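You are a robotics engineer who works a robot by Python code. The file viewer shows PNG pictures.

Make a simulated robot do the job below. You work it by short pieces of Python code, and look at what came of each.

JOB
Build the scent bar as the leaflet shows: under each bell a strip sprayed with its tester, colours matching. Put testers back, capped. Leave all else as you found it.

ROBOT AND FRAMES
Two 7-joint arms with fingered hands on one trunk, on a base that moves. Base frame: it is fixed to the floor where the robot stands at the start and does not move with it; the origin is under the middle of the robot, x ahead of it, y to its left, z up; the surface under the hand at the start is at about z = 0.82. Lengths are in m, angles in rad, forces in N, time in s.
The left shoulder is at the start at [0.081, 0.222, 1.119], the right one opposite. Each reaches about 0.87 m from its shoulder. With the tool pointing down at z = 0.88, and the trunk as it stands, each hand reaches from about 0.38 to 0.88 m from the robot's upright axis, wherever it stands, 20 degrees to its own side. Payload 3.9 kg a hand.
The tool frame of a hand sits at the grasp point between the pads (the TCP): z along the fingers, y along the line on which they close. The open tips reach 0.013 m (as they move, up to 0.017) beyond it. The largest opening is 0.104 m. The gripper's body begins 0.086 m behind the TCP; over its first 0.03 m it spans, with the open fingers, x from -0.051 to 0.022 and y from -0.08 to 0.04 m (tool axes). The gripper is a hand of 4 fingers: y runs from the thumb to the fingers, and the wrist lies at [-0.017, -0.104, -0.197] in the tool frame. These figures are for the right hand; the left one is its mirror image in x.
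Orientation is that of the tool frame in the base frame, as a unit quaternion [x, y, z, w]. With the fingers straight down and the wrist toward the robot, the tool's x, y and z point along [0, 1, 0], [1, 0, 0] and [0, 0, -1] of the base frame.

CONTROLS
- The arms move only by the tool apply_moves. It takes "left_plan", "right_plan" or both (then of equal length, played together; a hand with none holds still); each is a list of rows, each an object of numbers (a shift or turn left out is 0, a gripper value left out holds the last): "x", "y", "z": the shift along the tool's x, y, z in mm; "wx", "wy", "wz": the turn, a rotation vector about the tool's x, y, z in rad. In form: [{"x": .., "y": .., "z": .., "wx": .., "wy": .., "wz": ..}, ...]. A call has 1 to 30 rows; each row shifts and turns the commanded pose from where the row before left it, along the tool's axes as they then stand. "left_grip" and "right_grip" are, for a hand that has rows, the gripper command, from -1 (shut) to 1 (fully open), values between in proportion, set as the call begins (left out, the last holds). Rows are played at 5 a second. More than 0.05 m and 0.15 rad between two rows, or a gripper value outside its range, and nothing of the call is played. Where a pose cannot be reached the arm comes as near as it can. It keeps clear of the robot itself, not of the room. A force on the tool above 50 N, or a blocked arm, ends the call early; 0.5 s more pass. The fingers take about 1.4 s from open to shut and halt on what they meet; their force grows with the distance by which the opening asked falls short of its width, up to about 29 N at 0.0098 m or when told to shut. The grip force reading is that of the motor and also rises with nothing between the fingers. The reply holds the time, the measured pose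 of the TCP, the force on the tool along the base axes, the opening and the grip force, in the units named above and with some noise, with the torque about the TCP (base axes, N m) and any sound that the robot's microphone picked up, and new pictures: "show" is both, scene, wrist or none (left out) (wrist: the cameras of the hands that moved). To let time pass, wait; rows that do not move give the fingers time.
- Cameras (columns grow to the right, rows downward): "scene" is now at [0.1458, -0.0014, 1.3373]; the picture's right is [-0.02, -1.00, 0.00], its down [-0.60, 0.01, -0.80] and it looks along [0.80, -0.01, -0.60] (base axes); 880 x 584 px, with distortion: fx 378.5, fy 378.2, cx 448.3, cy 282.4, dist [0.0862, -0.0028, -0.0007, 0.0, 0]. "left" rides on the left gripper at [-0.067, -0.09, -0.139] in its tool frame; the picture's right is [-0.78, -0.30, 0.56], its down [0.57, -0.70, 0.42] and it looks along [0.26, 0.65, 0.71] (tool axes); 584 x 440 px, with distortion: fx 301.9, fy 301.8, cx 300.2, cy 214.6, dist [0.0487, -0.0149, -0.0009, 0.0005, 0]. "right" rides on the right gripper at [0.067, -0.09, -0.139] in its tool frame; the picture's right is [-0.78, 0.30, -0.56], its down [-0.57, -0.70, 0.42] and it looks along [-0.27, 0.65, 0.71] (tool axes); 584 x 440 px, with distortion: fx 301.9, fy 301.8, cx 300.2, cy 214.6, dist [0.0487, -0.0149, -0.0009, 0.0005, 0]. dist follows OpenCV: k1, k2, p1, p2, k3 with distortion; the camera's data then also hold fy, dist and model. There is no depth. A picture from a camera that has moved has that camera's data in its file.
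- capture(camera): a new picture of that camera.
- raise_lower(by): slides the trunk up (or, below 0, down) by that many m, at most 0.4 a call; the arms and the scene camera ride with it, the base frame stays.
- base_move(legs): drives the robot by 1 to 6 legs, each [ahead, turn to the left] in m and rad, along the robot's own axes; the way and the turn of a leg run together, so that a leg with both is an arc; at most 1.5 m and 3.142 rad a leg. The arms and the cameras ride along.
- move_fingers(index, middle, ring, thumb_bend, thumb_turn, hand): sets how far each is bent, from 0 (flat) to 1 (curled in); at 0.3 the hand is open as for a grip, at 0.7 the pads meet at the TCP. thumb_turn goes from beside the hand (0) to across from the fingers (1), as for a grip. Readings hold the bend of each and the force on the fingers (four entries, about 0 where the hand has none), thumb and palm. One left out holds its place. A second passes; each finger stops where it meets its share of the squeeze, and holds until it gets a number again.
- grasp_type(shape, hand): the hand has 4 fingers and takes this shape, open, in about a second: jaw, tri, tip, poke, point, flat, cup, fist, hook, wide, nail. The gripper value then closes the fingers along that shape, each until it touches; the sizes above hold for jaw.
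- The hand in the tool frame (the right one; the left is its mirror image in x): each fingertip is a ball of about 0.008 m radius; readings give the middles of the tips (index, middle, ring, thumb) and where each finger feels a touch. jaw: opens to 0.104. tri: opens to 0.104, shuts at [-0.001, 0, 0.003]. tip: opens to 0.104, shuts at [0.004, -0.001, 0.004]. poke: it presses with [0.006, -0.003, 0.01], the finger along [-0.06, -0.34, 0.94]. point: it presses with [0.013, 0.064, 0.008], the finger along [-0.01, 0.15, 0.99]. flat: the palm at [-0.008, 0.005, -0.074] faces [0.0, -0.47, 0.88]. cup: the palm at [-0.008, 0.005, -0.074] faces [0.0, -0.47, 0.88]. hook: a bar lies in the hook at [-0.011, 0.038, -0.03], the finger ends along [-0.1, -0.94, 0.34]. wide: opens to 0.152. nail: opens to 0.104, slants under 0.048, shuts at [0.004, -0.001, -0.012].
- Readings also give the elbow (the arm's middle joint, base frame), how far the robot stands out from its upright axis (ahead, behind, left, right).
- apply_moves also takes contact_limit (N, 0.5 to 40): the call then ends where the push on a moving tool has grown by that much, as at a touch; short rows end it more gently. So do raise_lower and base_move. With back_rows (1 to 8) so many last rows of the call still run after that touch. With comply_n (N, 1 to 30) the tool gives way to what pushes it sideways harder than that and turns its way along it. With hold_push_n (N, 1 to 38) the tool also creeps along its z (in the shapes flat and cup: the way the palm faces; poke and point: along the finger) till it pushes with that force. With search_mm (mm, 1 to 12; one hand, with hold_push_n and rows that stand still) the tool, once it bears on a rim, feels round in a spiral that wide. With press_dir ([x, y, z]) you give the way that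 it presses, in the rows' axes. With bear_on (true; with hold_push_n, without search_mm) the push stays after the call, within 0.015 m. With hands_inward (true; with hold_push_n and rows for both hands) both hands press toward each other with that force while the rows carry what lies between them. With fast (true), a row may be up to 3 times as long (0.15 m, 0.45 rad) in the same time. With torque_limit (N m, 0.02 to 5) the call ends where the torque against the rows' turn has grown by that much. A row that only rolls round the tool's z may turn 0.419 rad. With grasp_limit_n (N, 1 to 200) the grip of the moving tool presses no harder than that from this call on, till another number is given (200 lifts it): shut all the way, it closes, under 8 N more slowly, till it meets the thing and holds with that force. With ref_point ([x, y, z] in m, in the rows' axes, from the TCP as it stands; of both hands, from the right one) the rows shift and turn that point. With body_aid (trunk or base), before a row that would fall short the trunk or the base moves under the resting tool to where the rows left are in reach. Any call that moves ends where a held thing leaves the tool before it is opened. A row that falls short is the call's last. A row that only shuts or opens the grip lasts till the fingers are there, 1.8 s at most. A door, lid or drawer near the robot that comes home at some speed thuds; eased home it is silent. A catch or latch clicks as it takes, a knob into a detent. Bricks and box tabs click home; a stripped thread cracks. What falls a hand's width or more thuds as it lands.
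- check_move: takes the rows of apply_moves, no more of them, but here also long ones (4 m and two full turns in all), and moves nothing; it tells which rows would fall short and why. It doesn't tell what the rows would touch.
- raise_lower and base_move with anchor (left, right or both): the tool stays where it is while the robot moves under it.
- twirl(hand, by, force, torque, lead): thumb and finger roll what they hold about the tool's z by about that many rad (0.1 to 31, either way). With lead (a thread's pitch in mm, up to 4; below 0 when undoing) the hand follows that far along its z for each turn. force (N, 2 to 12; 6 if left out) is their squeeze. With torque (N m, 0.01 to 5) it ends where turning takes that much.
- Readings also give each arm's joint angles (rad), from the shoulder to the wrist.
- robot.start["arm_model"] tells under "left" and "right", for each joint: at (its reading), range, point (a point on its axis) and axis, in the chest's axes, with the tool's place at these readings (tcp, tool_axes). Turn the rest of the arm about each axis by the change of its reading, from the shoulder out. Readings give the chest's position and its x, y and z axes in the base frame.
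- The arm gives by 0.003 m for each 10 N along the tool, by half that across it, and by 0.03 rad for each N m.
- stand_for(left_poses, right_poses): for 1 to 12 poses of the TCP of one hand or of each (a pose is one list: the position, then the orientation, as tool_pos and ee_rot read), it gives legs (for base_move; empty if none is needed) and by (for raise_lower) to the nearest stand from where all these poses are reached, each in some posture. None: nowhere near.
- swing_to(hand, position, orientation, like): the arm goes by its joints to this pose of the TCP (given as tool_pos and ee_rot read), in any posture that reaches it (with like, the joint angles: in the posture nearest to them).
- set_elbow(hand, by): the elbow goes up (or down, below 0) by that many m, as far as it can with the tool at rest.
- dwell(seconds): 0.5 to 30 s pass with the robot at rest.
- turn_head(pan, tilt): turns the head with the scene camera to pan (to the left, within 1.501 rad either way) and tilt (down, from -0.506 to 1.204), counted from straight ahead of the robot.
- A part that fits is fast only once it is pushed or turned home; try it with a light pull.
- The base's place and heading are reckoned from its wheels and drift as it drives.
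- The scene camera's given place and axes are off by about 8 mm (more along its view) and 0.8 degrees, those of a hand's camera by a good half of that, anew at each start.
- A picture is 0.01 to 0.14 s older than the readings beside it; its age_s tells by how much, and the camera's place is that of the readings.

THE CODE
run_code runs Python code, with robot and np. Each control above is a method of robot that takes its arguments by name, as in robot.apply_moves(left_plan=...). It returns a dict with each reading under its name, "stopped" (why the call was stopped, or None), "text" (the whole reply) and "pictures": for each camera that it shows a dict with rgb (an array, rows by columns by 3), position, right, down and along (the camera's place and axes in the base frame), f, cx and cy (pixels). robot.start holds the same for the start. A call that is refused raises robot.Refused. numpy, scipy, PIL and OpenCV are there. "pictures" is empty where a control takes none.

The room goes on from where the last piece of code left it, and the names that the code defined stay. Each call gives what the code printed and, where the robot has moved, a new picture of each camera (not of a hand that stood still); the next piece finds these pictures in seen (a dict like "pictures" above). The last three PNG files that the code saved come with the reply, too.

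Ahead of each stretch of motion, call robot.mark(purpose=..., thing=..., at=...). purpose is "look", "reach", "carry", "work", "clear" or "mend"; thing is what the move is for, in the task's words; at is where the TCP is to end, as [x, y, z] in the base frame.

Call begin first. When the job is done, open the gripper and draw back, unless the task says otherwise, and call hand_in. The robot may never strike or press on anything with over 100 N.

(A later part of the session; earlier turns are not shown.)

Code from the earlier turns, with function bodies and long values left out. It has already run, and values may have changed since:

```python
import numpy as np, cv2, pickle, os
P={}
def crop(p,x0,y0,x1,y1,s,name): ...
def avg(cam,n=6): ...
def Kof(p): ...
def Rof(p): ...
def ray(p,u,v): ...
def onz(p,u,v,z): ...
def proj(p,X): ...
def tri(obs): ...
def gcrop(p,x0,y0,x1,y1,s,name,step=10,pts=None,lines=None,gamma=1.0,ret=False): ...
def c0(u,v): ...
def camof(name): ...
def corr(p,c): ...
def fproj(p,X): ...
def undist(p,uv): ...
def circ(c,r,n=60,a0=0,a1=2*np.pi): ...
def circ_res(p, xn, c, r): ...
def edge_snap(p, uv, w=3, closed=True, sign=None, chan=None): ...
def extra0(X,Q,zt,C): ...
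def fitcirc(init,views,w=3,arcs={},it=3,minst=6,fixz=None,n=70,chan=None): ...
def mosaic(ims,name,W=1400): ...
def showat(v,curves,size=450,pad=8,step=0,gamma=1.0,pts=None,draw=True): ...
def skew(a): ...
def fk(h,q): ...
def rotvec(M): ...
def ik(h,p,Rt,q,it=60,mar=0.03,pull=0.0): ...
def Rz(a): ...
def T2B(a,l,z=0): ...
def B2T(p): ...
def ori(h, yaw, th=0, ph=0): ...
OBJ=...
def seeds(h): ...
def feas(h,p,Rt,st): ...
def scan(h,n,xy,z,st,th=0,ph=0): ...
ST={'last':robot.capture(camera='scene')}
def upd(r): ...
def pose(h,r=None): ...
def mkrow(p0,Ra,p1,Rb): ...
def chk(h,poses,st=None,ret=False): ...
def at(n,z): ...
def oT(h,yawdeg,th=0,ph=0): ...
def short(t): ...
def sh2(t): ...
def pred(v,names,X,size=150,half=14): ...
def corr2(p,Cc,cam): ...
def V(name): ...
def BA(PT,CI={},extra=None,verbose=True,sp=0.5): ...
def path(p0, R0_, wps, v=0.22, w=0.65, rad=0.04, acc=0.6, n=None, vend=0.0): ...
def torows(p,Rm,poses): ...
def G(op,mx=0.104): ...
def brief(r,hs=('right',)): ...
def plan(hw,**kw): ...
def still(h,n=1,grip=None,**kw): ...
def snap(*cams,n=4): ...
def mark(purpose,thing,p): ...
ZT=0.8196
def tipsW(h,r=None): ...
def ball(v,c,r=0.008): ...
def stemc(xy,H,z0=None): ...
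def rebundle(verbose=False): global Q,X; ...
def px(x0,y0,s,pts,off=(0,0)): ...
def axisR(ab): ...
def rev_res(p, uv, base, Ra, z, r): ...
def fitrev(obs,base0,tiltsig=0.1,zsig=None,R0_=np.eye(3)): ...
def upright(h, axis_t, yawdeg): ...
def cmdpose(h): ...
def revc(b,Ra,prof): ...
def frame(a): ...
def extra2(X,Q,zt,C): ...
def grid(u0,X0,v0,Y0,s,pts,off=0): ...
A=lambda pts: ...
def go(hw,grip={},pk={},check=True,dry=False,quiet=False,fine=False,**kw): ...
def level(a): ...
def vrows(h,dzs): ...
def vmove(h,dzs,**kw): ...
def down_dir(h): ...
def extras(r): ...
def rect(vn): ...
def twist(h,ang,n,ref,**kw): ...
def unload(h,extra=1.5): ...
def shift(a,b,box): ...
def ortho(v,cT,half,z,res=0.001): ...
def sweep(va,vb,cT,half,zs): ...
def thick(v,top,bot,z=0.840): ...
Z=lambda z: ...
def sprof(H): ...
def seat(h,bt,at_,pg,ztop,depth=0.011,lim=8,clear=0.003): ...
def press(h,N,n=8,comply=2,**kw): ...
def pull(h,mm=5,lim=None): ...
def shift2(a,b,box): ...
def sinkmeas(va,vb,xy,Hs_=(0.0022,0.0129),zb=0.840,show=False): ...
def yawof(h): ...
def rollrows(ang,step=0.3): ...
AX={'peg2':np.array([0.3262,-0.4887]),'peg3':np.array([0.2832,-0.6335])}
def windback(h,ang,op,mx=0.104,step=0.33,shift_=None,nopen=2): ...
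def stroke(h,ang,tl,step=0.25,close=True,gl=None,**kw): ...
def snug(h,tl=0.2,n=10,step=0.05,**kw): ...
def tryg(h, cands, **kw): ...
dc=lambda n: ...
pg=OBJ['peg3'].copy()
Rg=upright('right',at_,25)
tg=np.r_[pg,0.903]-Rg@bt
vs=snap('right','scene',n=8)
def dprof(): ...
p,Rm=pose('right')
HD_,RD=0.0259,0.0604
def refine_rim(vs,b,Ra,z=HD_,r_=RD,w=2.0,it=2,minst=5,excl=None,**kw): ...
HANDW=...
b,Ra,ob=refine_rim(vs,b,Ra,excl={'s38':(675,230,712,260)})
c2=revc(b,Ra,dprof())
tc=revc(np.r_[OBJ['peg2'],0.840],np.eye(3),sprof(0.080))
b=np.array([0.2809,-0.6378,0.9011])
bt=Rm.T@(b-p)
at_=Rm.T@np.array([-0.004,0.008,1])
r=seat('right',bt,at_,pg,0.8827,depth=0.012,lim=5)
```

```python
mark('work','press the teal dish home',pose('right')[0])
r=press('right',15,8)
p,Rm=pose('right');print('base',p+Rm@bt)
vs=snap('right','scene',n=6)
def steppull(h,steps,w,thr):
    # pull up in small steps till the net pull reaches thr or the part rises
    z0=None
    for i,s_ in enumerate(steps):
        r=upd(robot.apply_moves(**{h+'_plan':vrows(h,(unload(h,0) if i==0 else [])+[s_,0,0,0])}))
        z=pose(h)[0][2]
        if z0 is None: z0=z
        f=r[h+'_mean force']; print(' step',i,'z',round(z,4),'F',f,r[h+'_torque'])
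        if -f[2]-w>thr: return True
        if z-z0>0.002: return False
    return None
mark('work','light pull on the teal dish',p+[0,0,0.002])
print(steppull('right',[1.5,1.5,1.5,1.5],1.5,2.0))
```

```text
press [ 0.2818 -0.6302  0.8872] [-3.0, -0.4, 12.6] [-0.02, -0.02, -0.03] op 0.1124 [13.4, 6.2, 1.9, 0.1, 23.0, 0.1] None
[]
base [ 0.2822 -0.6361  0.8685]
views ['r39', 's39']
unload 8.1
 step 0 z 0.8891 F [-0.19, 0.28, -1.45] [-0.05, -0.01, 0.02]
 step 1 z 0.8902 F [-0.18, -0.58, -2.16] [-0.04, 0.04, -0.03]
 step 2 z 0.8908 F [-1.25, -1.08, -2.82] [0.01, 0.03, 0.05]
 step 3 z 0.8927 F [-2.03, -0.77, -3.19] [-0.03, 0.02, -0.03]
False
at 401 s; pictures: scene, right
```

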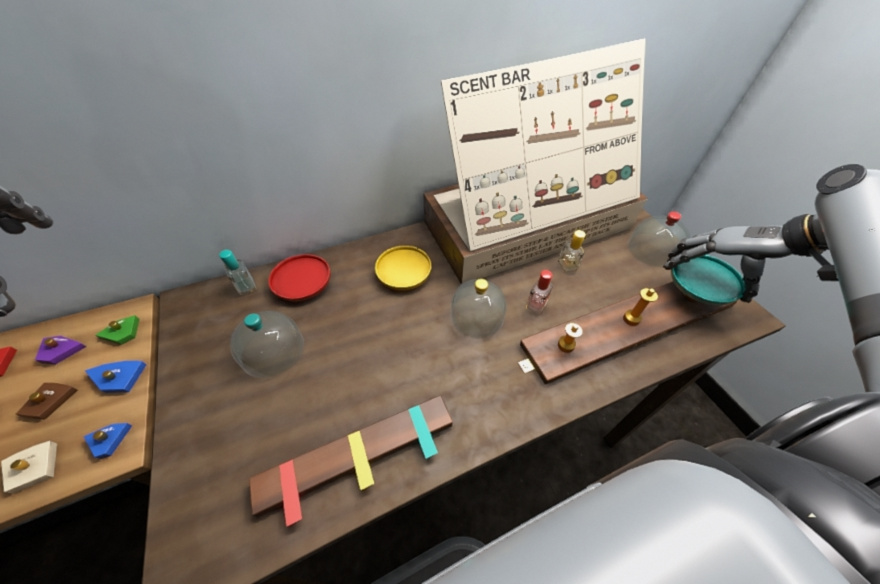

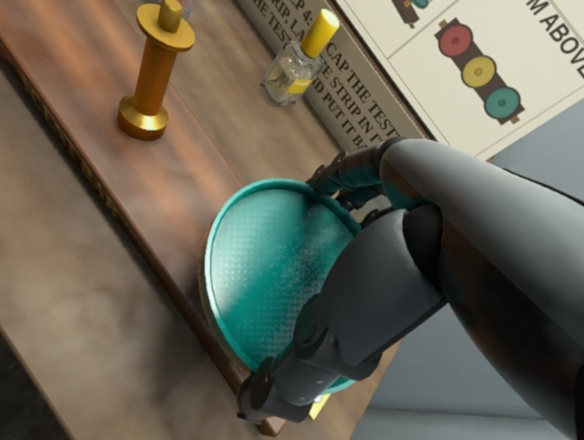

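```python
vs2=snap('right','scene',n=8)
a,b_=P['s39']['rgb'],P[vs2[1]]['rgb']
d0=shift(a,b_,(640,285,660,305))[0]
for box in [(672,278,700,300),(700,295,735,310),(700,255,738,275)]: print(shift(a,b_,box)[0]-d0)
p,Rm=pose('right')
c2=revc(np.r_[pg,0.870],np.eye(3),dprof())
for v in [vs,vs2]:
    b,Ra,ob=refine_rim(v,np.r_[pg,0.870],np.eye(3),w=4,excl={v[1]:(660,230,705,272)},it=3)
mosaic([showat('r39',c2,600,pad=15,step=20,gamma=0.7),showat(vs2[0],c2,600,pad=15,step=20,gamma=0.7),showat('s39',c2,680,pad=10,step=5,gamma=0.7),showat(vs2[1],c2,680,pad=10,step=5,gamma=0.7)],'a.png')
print(ST['last']['right_fingertips'],ST['last']['right_touch'],ST['last']['right_finger forces'])
```

```text
views ['r40', 's40']
[ 0.9252 -1.618 ]
[ 1.6353 -1.3885]
[ 0.7746 -2.309 ]
base [ 0.2835 -0.636   0.8675] axis [-0.0177 -0.0225  0.9996] rms px 1.16 sd [0.0002 0.0003 0.0006 0.0137 0.0074]
base [ 0.2842 -0.6361  0.867 ] axis [-0.0218 -0.0246  0.9995] rms px 1.24 sd [0.0002 0.0001 0.0002 0.0041 0.005 ]
base [ 0.2847 -0.6362  0.8668] axis [-0.0122 -0.018   0.9998] rms px 1.21 sd [0.0002 0.0001 0.0002 0.0039 0.0051]
base [ 0.2844 -0.6365  0.8692] axis [-0.0615  0.0125  0.998 ] rms px 1.12 sd [0.0002 0.0002 0.0002 0.0057 0.0053]
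base [ 0.2857 -0.637   0.8685] axis [-0.093   0.0117  0.9956] rms px 1.2 sd [0.0003 0.0002 0.0002 0.0071 0.0069]
base [ 0.286  -0.637   0.8684] axis [-0.0981  0.008   0.9951] rms px 1.26 sd [0.0003 0.0002 0.0002 0.0073 0.0074]
[[0.0129, 0.0661, -0.0015], [-0.0113, 0.0663, 0.0004], [-0.0347, 0.0587, 0.0004], [0.0012, -0.0625, -0.0011]] [[0.0119, 0.0587, -0.0074], [-0.0096, 0.0612, 0.0007], [-0.0324, 0.053, 0.0012], [-0.0009, -0.0569, -0.0064]] [11.4, 5.8, 1.9, 0.0, 20.9, 0.0]
at 401 s; pictures: a.png
```

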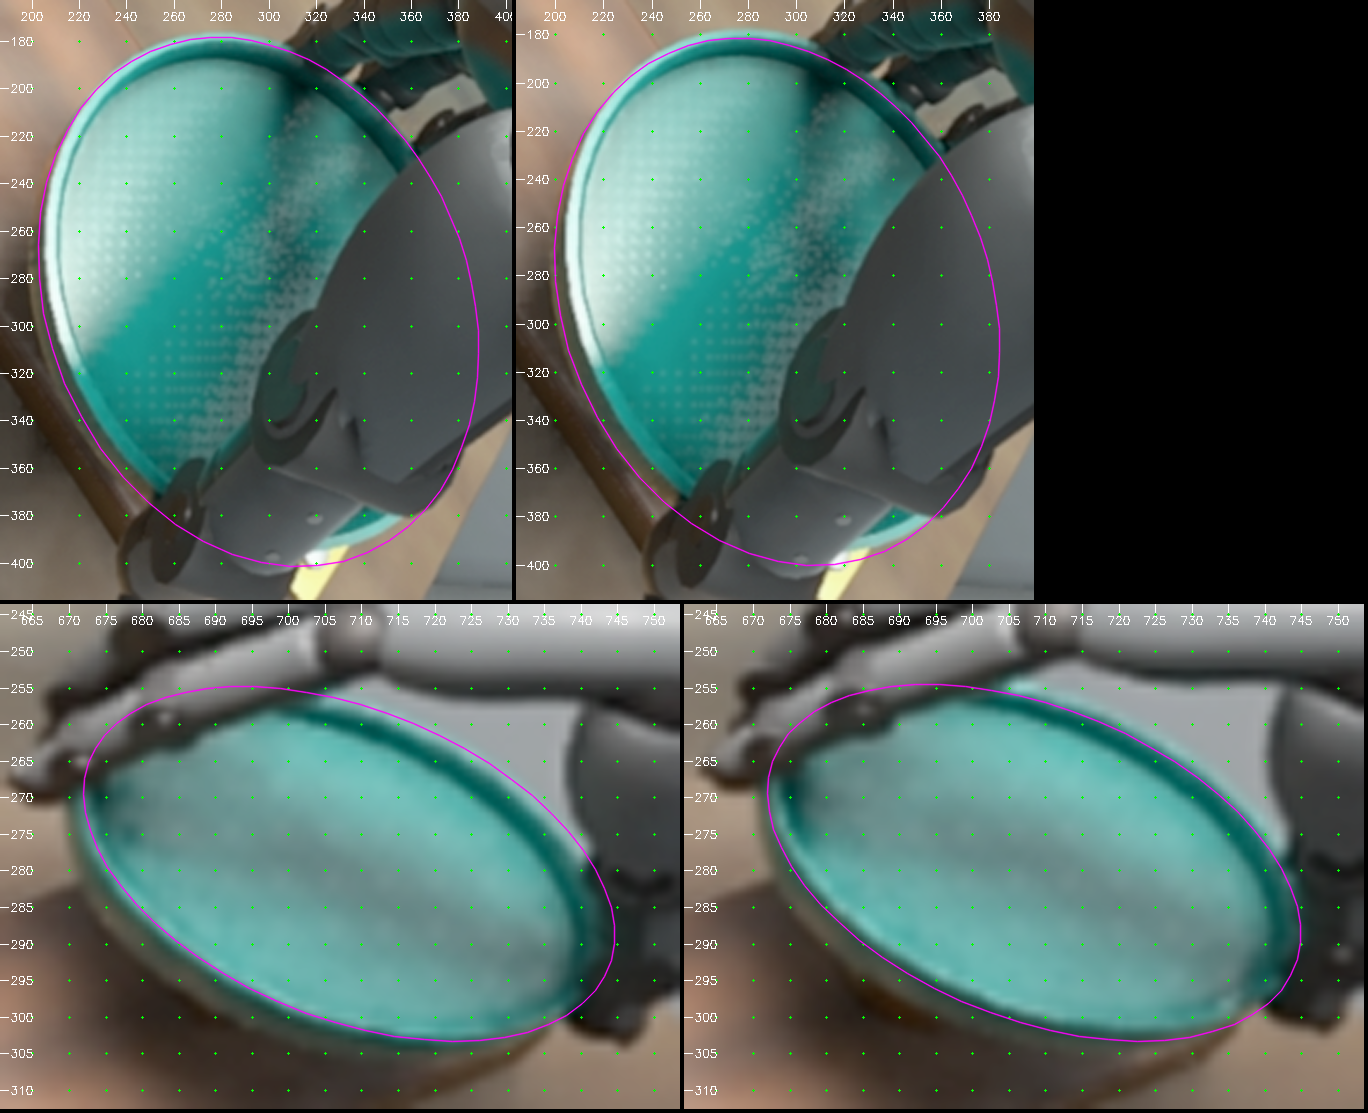

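```python
mark('work','push and turn the teal dish home',pose('right')[0]-[0,0,0.004])
r=press('right',8,6,comply=1.5)
p,Rm=pose('right'); bt=Rm.T@(np.r_[AX['peg3']-[0.0004,0.0015],0.869]-p); print(bt)
y0=yawof('right')
r=twist('right',-2.6,18,bt,hold_push_n=7,press_dir=down_dir('right'),torque_limit=0.25)
tot=(y0-yawof('right'))%(2*np.pi); print('turned',tot); extras(r)
```

```text
press [ 0.2816 -0.6309  0.8873] [-1.8, -0.9, 6.1] [0.04, -0.02, 0.0] op 0.1131 [12.2, 5.6, 2.0, 0.1, 21.1, 0.0] None
[]
[-0.0029  0.0009  0.0183]
right T [ 0.4514 -0.5293  0.8885] B [ 0.2856 -0.6343  0.8885] F [-0.4, 2.0, 5.9] M [-0.07, 0.03, 0.03] op 0.1127 gf 15.9 ff [11.4, 5.4, 1.9, 0.0, 19.7, 0.1]
   q [0.18, 0.476, 0.576, 1.323, -0.347, -1.71, 1.491] elbowT [ 0.2426 -0.2023  1.0201] z [ 0.0089  0.0002 -1.    ] tips [[0.0129, 0.0661, -0.0015], [-0.0113, 0.0663, 0.0004], [-0.0351, 0.058, 0.0016], [0.0012, -0.0644, -0.0006]]
t 406.2 stopped None chest z 1.2608 {'right_touch': [[0.0131, 0.0591, -0.0082], [-0.0099, 0.0616, 0.0012], [-0.0315, 0.0534, 0.0011], [-0.0007, -0.0577, -0.0058]], "right joints allow a turn about the tool's z of": [1.047, -3.142]}
turned 2.598309504267436
[]
at 406 s; pictures: scene, right
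```

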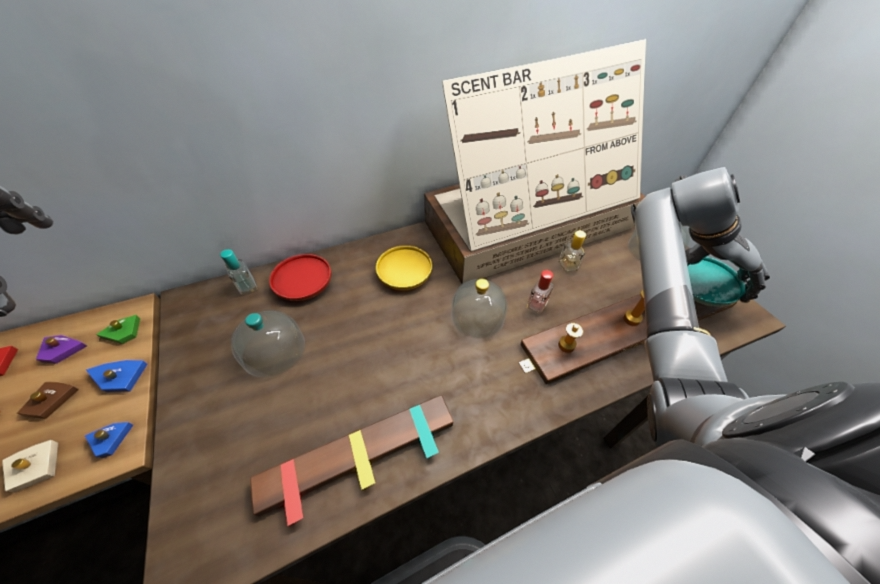

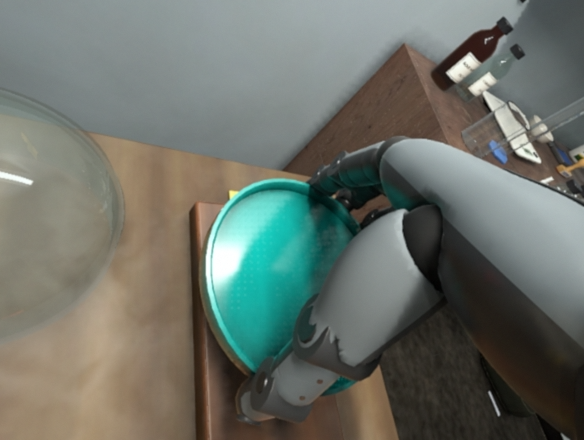

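```python
vs=snap('right','scene',n=6)
mark('work','light pull on the teal dish',pose('right')[0]+[0,0,0.002])
print(steppull('right',[1.5,1.5,1.5,1.5],1.5,3.0))
vs2=snap('right','scene',n=6)
a,b_=P[vs[1]]['rgb'],P[vs2[1]]['rgb']
d0=shift(a,b_,(520,335,550,383))[0]
for box in [(700,290,735,310)]: print(shift(a,b_,box)[0]-d0)
```

```text
views ['r41', 's41']
unload 5.6
 step 0 z 0.8901 F [0.39, 2.64, -2.86] [0.03, -0.05, 0.01]
 step 1 z 0.8912 F [0.5, 3.22, -3.33] [0.01, 0.01, 0.0]
 step 2 z 0.8936 F [0.63, 2.66, -3.27] [0.06, 0.0, -0.07]
False
views ['r42', 's42']
[ 2.7434 -1.5906]
at 409 s; pictures: scene, right
```

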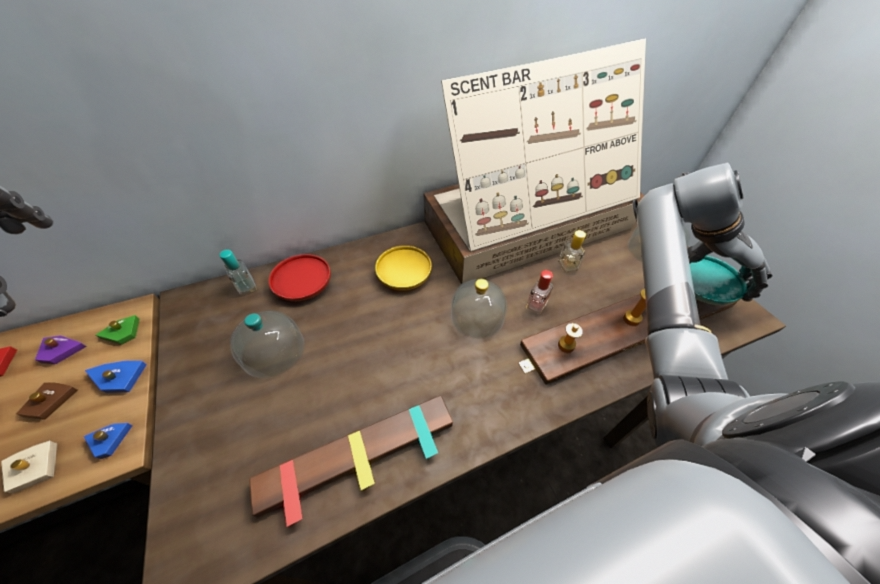

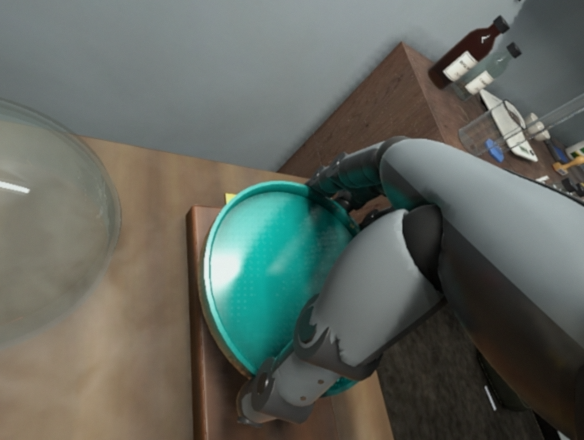

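```python
p,Rm=pose('right'); mark('work','lift the teal dish clear and press it home again',p-[0,0,0.006])
rows=[dict(zip('xyz',map(float,Rm.T@np.array(d)))) for d in [[0.2,1.2,3],[0,0,4],[0,0,3.5],[0,0,0],[0,0,-2],[0,0,-3],[0,0,-3],[0,0,-3],[0,0,-3]]]
r=upd(robot.apply_moves(right_plan=rows,right_grip=-1,grasp_limit_n=200)); print(pose('right')[0],r['right_ft_force'],r['right_finger forces'],r['stopped'])
r=press('right',34,14)
vs=snap('right','scene',n=6)
b_=P[vs[1]]['rgb']; d0=shift(a,b_,(520,335,550,383))[0]; print('vs 7 N seat',shift(a,b_,(700,290,735,310))[0]-d0)
```

```text
[ 0.285  -0.6335  0.9013] [-1.5, 1.7, 13.7] [20.0, 12.7, 5.2, 0.0, 37.0, 0.0] None
press [ 0.285  -0.6341  0.8987] [0.5, 0.0, 30.8] [0.08, 0.03, -0.02] op 0.1118 [22.4, 11.9, 4.7, 0.0, 38.3, 0.1] None
[]
views ['r43', 's43']
vs 7 N seat [ 3.3512 -2.5991]
at 414 s; pictures: scene, right, left
```

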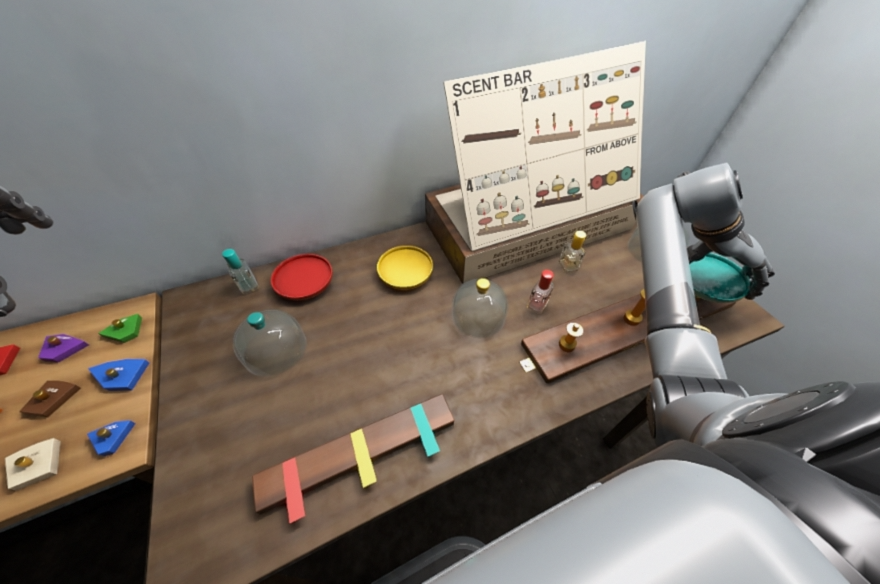

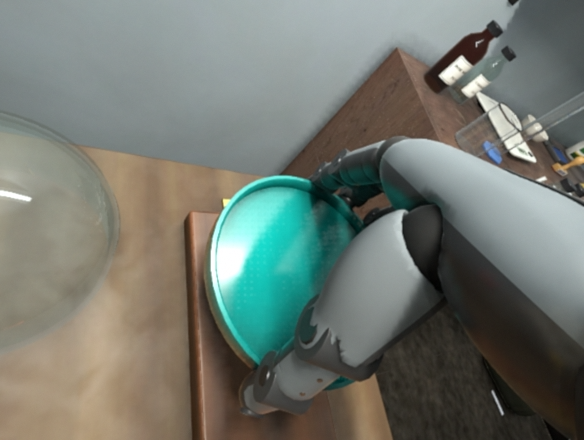

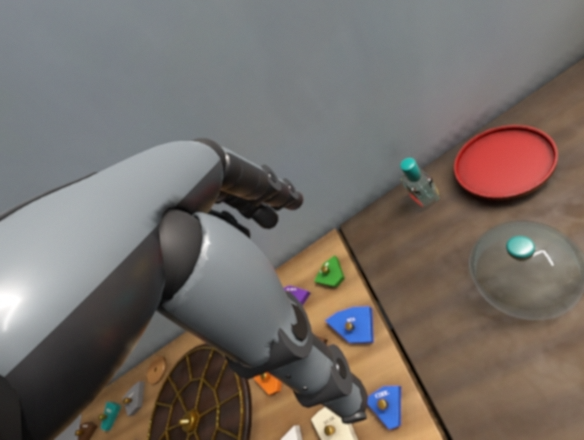

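```python
def rim_in_tool(v,bt0,at0=np.array([0,0,-1.]),w=7,chan=[1,-.5,-.5]):
    p,Rm=pose('right',P[v]['state']); b=p+Rm@bt0; Ra=frame(Rm@at0)
    for k,w_ in enumerate([w,3,2]):
        uv=fproj(V(v),b+circ([0,0,HD_],RD,160)@Ra.T)
        # outermost strong edge of the dish's colour
        im=cv2.GaussianBlur(P[v]['rgb'].astype(np.float32),(0,0),0.6)
        e,st=edge_snap(P[v],uv,w_) if k else edge_snap(P[v],uv,w_,chan=chan)
        ok=(st>4)&~np.array([cv2.pointPolygonTest(HANDW,(float(a),float(c)),False)>=0 for a,c in e])
        b,Ra=fitrev([(v,e[ok],HD_,RD)],b)
    print(v,'tool',Rm.T@(b-p),Rm.T@Ra[:,2]); return b,Ra,e[ok]
ims=[]
for v in ['r41','r43']:
    b,Ra,e=rim_in_tool(v,np.array([-0.005,0.002,0.0183]))
    ims.append(showat(v,revc(b,Ra,dprof()),680,pad=15,step=20,gamma=0.7,pts=e))
mosaic(ims,'a.png')
```

```text
base [ 0.2804 -0.632   0.8696] axis [ 0.0025 -0.0001  1.    ] rms px 1.31 sd [0.0002 0.0001 0.0001 0.0038 0.0051]
base [ 0.2804 -0.632   0.8696] axis [0.0011 0.0011 1.    ] rms px 0.34 sd [0.0002 0.0001 0.0002 0.0032 0.0054]
base [ 0.2804 -0.632   0.8696] axis [-0.0002  0.0017  1.    ] rms px 0.14 sd [0.0002 0.0001 0.0001 0.0031 0.0046]
r41 tool [-0.0052  0.0026  0.0188] [ 0.0041 -0.008  -1.    ]
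base [ 0.278  -0.6324  0.8813] axis [ 0.0116 -0.006   0.9999] rms px 1.15 sd [0.0002 0.0001 0.0002 0.0046 0.0056]
base [ 0.2783 -0.6326  0.881 ] axis [-0.0004  0.0029  1.    ] rms px 0.39 sd [0.0002 0.0001 0.0002 0.0038 0.0047]
base [ 0.2784 -0.6326  0.8809] axis [-0.0018  0.0044  1.    ] rms px 0.11 sd [0.0002 0.0001 0.0002 0.0037 0.0047]
r43 tool [-0.0057  0.0041  0.0176] [ 0.016  -0.     -0.9999]
at 414 s; pictures: a.png
```

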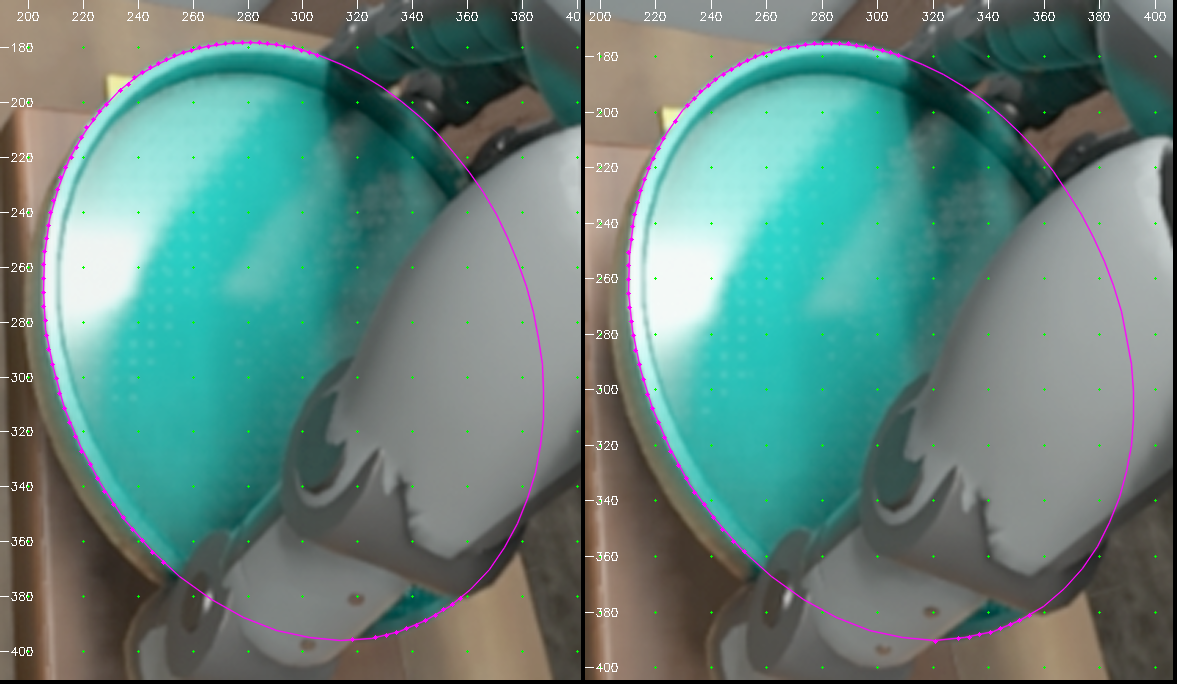

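```python
p,Rm=pose('right'); mark('mend','teal dish back over its pin',p-[0,0,0.011])
u=unload('right',0.5)
rows=vrows('right',u)+[dict(zip('xyz',map(float,Rm.T@np.array([1.3,0.3,0]))))]*2
r=upd(robot.apply_moves(right_plan=rows)); print(pose('right')[0]-p,r['right_ft_force'])
r=upd(robot.apply_moves(right_plan=vrows('right',[-1.5]*14),contact_limit=6)); print(pose('right')[0]-p,r['right_ft_force'],r['right_torque'],r['stopped'])
vs=snap('right'); b,Ra,e=rim_in_tool(vs[0],np.array([-0.0057,0.004,0.0176]),w=4)
```

```text
unload 23.3
[0.0028 0.002  0.    ] [-0.5, 1.3, -2.5]
[ 0.0033  0.0007 -0.0103] [0.5, 0.6, 1.2] [-0.06, 0.04, -0.01] stopped in row 11 (right hand): the force on the tool changed by as much as was asked; the commanded pose now lies on the row's line, as far along as the tool got
views ['r44']
base [ 0.2792 -0.6316  0.8695] axis [ 0.0212 -0.0312  0.9993] rms px 0.98 sd [0.0002 0.0001 0.0002 0.0051 0.0062]
base [ 0.2798 -0.6319  0.869 ] axis [-0.0001 -0.0123  0.9999] rms px 0.39 sd [0.0002 0.0001 0.0002 0.0042 0.0059]
base [ 0.2797 -0.6319  0.8689] axis [ 0.0018 -0.0115  0.9999] rms px 0.23 sd [0.0002 0.0001 0.0002 0.0036 0.0049]
r44 tool [-0.0067  0.0059  0.0194] [ 0.0138 -0.0047 -0.9999]
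at 419 s; pictures: scene, right, left
```

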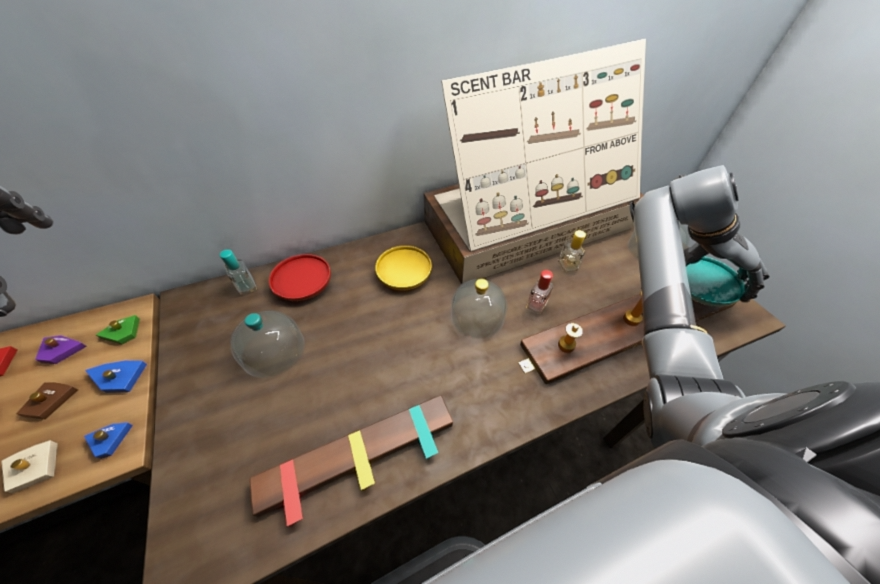

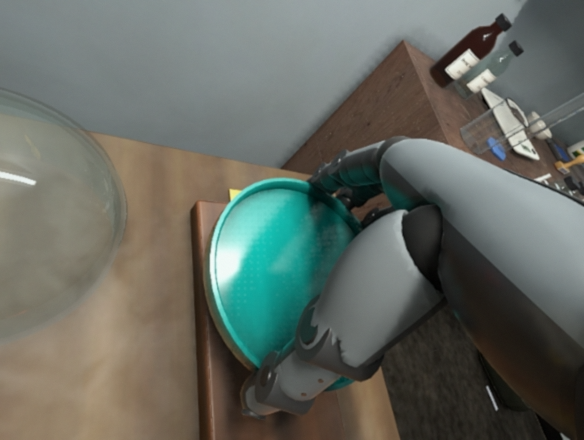

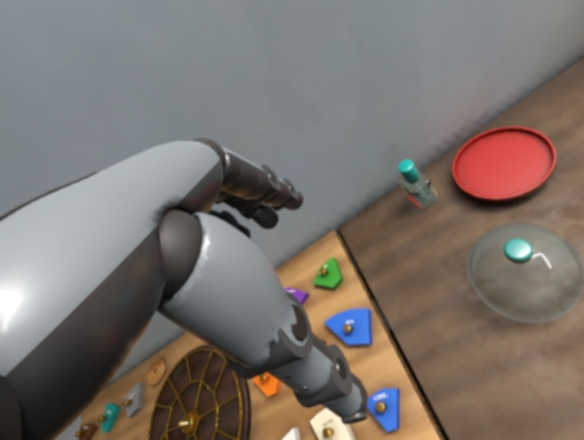

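```python
import inspect
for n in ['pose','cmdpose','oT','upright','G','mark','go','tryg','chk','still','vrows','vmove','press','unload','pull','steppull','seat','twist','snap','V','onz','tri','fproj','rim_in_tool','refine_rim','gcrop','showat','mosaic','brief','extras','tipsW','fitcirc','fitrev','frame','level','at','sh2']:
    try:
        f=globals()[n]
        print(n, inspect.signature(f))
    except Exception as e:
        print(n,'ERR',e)
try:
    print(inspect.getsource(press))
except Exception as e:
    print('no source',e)
print(snap('scene','right'))
print(pose('right'))
```

```text
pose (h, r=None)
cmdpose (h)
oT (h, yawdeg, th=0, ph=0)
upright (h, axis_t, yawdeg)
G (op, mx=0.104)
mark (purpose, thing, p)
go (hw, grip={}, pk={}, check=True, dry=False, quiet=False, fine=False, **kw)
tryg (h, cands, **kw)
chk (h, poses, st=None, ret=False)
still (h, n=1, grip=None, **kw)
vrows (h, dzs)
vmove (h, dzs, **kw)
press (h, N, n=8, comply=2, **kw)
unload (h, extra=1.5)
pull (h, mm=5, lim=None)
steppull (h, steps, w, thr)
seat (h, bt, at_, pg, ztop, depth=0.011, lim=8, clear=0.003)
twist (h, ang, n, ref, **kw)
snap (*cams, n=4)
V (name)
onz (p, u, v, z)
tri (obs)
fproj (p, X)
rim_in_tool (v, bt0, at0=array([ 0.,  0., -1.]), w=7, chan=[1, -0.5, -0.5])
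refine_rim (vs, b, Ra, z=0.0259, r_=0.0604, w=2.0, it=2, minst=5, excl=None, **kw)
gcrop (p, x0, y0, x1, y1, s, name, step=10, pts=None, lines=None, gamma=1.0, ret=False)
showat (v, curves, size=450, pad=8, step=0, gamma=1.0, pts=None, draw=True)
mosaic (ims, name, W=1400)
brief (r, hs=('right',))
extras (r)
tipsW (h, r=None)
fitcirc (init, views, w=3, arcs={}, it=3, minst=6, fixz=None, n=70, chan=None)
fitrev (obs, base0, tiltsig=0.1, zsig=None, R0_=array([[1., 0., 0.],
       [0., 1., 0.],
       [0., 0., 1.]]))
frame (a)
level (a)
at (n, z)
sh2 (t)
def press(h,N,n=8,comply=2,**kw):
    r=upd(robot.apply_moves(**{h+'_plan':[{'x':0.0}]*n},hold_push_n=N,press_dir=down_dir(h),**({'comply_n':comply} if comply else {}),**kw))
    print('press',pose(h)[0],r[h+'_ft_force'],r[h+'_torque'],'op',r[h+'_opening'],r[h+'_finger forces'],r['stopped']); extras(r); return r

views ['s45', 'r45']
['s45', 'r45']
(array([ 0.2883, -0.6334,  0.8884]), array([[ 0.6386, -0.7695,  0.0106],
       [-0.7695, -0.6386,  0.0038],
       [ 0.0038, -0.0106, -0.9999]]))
at 419 s; pictures: none, as the robot has not moved
```

```python
from PIL import Image
Image.fromarray(P['s45']['rgb']).save('s45.png'); Image.fromarray(P['r45']['rgb']).save('r45.png')
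```

```text
at 419 s; pictures: s45.png, r45.png
```

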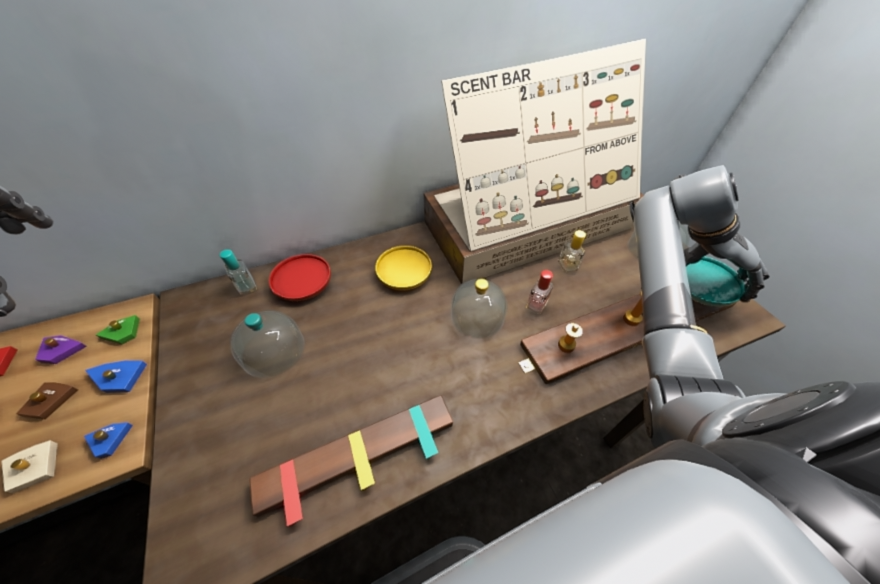

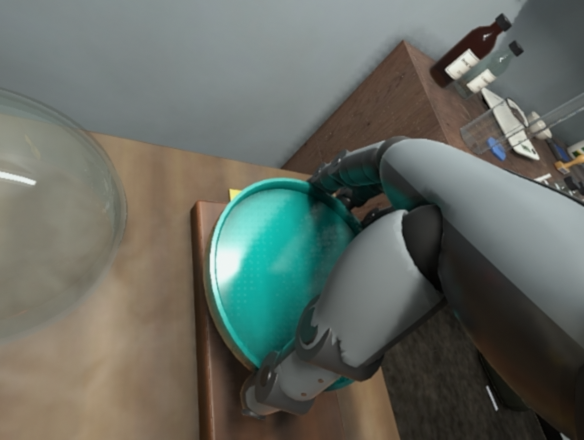

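```python
p=P['s45']
gcrop(p,430,30,660,290,5,'leaf.png',0)
gcrop(p,490,310,610,400,8,'tag.png',0)
```

```text
at 419 s; pictures: leaf.png, tag.png
```

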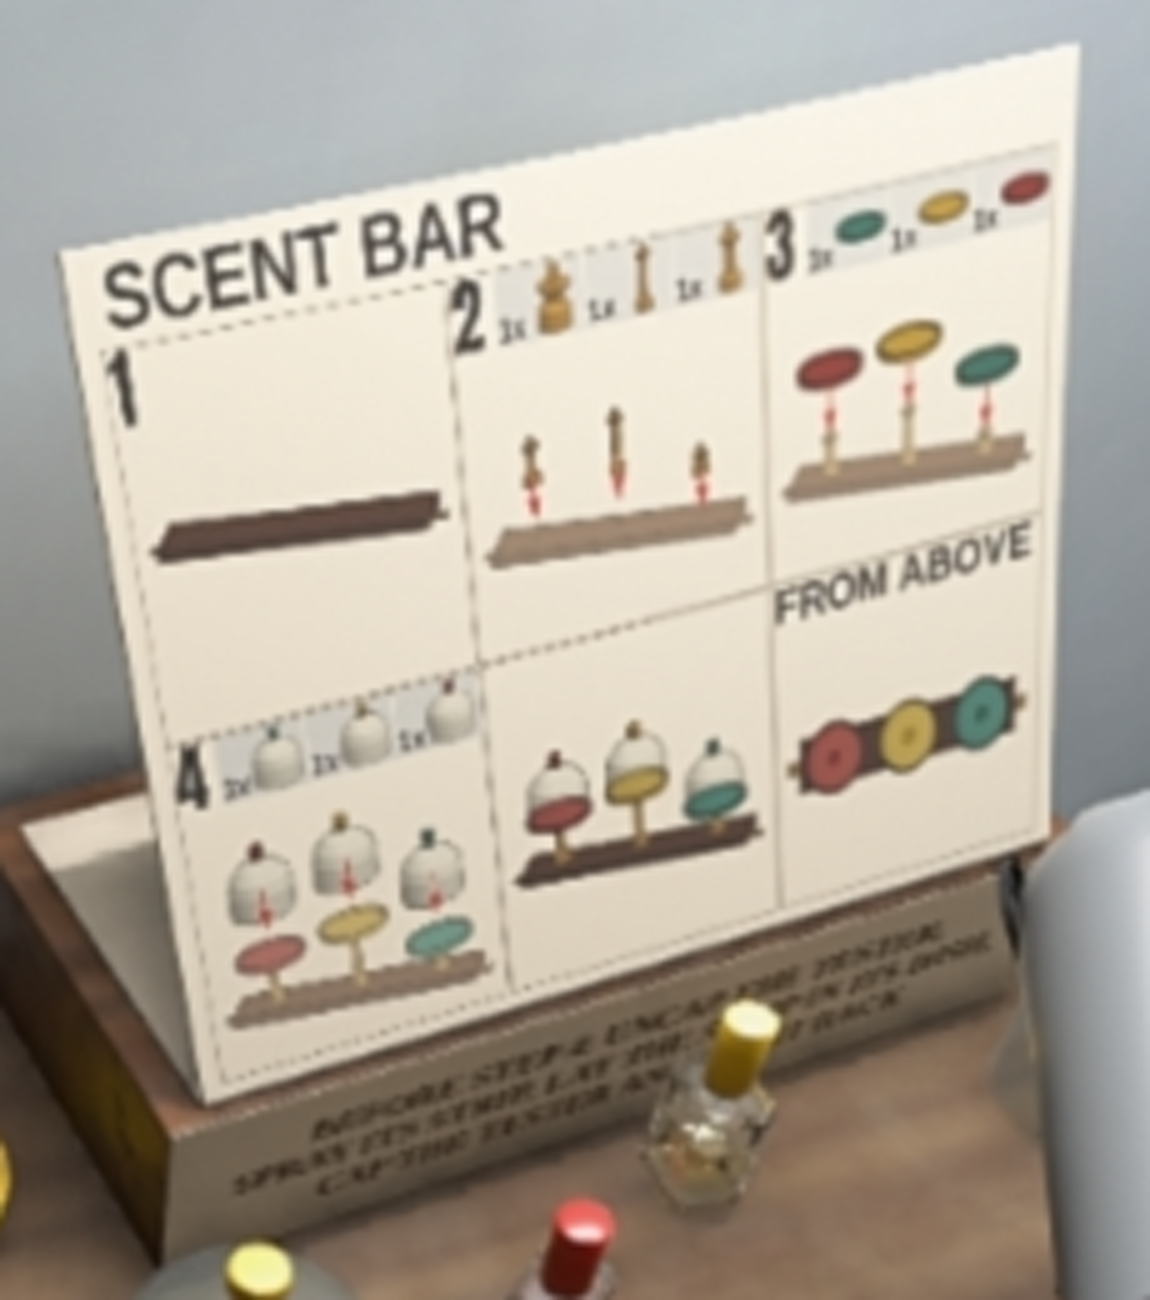

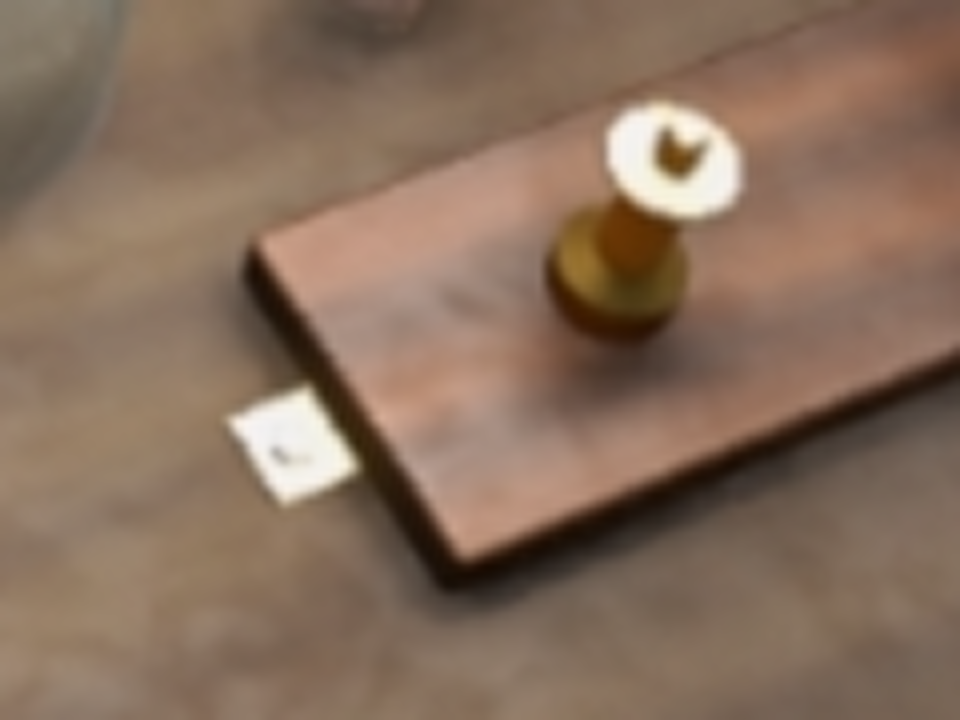

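```python
p,Rm=pose('right')
mark('work','teal dish',p)
print(p, ST['last']['right_ft_force'])
r=press('right',34,14)
print(r['text'])
snap('right')
```

```text
[ 0.2883 -0.6334  0.8884] [0.5, 0.6, 1.2]
press [ 0.2884 -0.6322  0.8869] [-0.1, 1.1, 31.4] [0.01, 0.07, -0.01] op 0.1122 [21.6, 11.7, 5.2, 0.1, 38.4, 0.1] None
[]
t: 421.6
left_tool_pos: [0.725, 0.2157, 1.1515]
left_ee_rot: [0.798, 0.603, -0.001, 0.002]
left_ft_force: [-0.5, -0.5, 0.5]
left_mean force: [0.07, 0.06, -0.05]
left_torque: [0.0, -0.02, 0.03]
left_opening: 0.1036
left_gripper_force: 0.1
left_shape: jaw
left_bend: [0.3, 0.3, 0.3, 0.3, 0.98]
left_finger forces: [0.1, 0.1, 0.0, 0.0, 0.0, 0.0]
left_fingertips: [[-0.0121, 0.0588, 0.0026], [0.0118, 0.06, 0.0036], [0.0349, 0.0605, 0.0005], [0.0, -0.0596, 0.001]]
left_joint angles: [0.565, 0.429, -0.052, 2.166, 0.401, -2.009, 0.431]
left_elbow: [0.4724, 0.3681, 1.0596]
right_tool_pos: [0.2884, -0.6322, 0.8869]
right_ee_rot: [0.905, -0.425, 0.009, 0.007]
right_ft_force: [-0.1, 1.1, 31.4]
right_mean force: [0.46, 1.63, 26.34]
right_torque: [0.01, 0.07, -0.01]
right_opening: 0.1122
right_gripper_force: 29.1
right_shape: wide
right_bend: [0.25, 0.25, 0.29, 0.4, 0.99]
right_finger forces: [21.6, 11.7, 5.2, 0.1, 38.4, 0.1]
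right_fingertips: [[0.0135, 0.0661, -0.0028], [-0.0115, 0.0679, 0.0005], [-0.035, 0.0611, 0.0005], [-0.002, -0.0614, -0.0006]]
right_touch: [[0.0119, 0.0613, -0.0083], [-0.0105, 0.0626, 0.0006], [-0.0332, 0.056, -0.0007], [-0.0007, -0.0551, -0.0067]]
right_joint angles: [0.197, 0.464, 0.579, 1.295, -0.375, -1.686, 1.508]
right_elbow: [0.1803, -0.2643, 1.0203]
right joints allow a turn about the tool's z of: [1.047, -3.142]
trunk travel left (down, up): [-0.714, 0.226]
robot x, y, heading: [0.1309, 0.1314, -0.278]
stands out: [0.624, 0.235, 0.395, 0.766]
chest position: [0.1304, 0.1348, 1.2615]
chest axes: [[0.9622, -0.2722, 0.0024], [0.2722, 0.9622, -0.0049], [-0.001, 0.0054, 1.0]]
head pan, tilt: [-0.421, 0.88]
views ['r46']
at 422 s; pictures: scene, left
```

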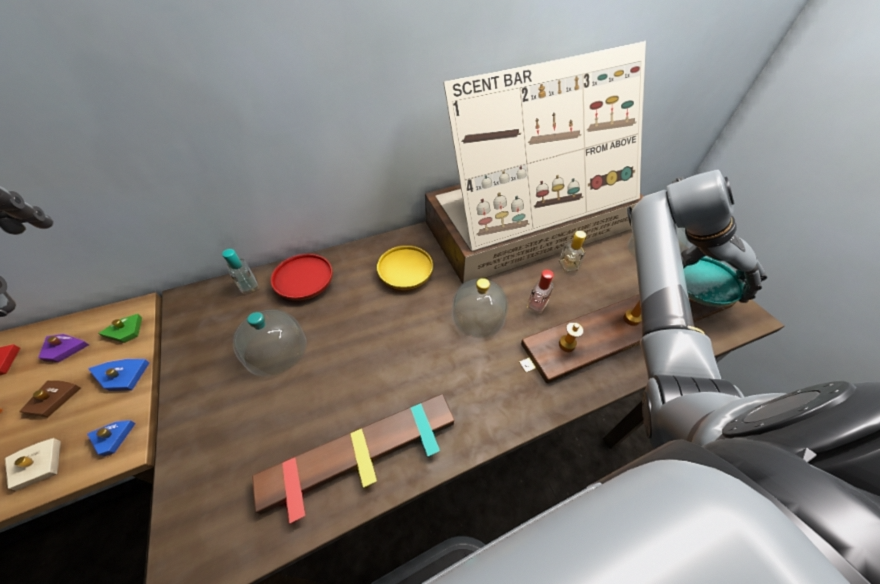

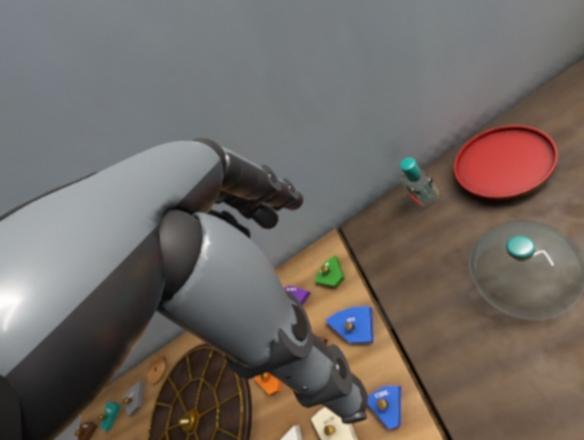

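```python
res=steppull('right',[1.5]*4,1.5,3.0); print(res)
brief(ST['last']); snap('right')
```

```text
unload 23.1
 step 0 z 0.8897 F [0.01, -0.4, -1.54] [-0.03, -0.02, -0.01]
 step 1 z 0.8909 F [0.24, -0.1, -2.04] [-0.01, 0.04, 0.0]
 step 2 z 0.8917 F [0.97, 0.19, -1.66] [0.02, -0.02, -0.04]
False
right T [ 0.4539 -0.5269  0.8917] B [ 0.2887 -0.6327  0.8917] F [0.5, 1.0, -1.6] M [0.02, -0.02, -0.04] op 0.1117 gf 29.2 ff [18.7, 11.4, 5.0, 0.0, 34.6, 0.0]
   q [0.201, 0.468, 0.59, 1.321, -0.37, -1.726, 1.478] elbowT [ 0.2472 -0.2042  1.019 ] z [ 0.0079  0.0074 -0.9999] tips [[0.0135, 0.0671, -0.0016], [-0.0105, 0.0679, 0.0013], [-0.035, 0.0611, 0.0005], [-0.0013, -0.0602, -0.0002]]
t 425.1 stopped None chest z 1.2598 {'left_mean force': [0.15, -0.32, 0.02], 'right_mean force': [0.97, 0.19, -1.66], 'right_touch': [[0.0121, 0.0613, -0.0067], [-0.0093, 0.0636, 0.0012], [-0.0328, 0.0555, 0.0002], [-0.0005, -0.0552, -0.0049]], "right joints allow a turn about the tool's z of": [1.047, -3.142]}
views ['r47']
at 425 s; pictures: scene, right, left
```

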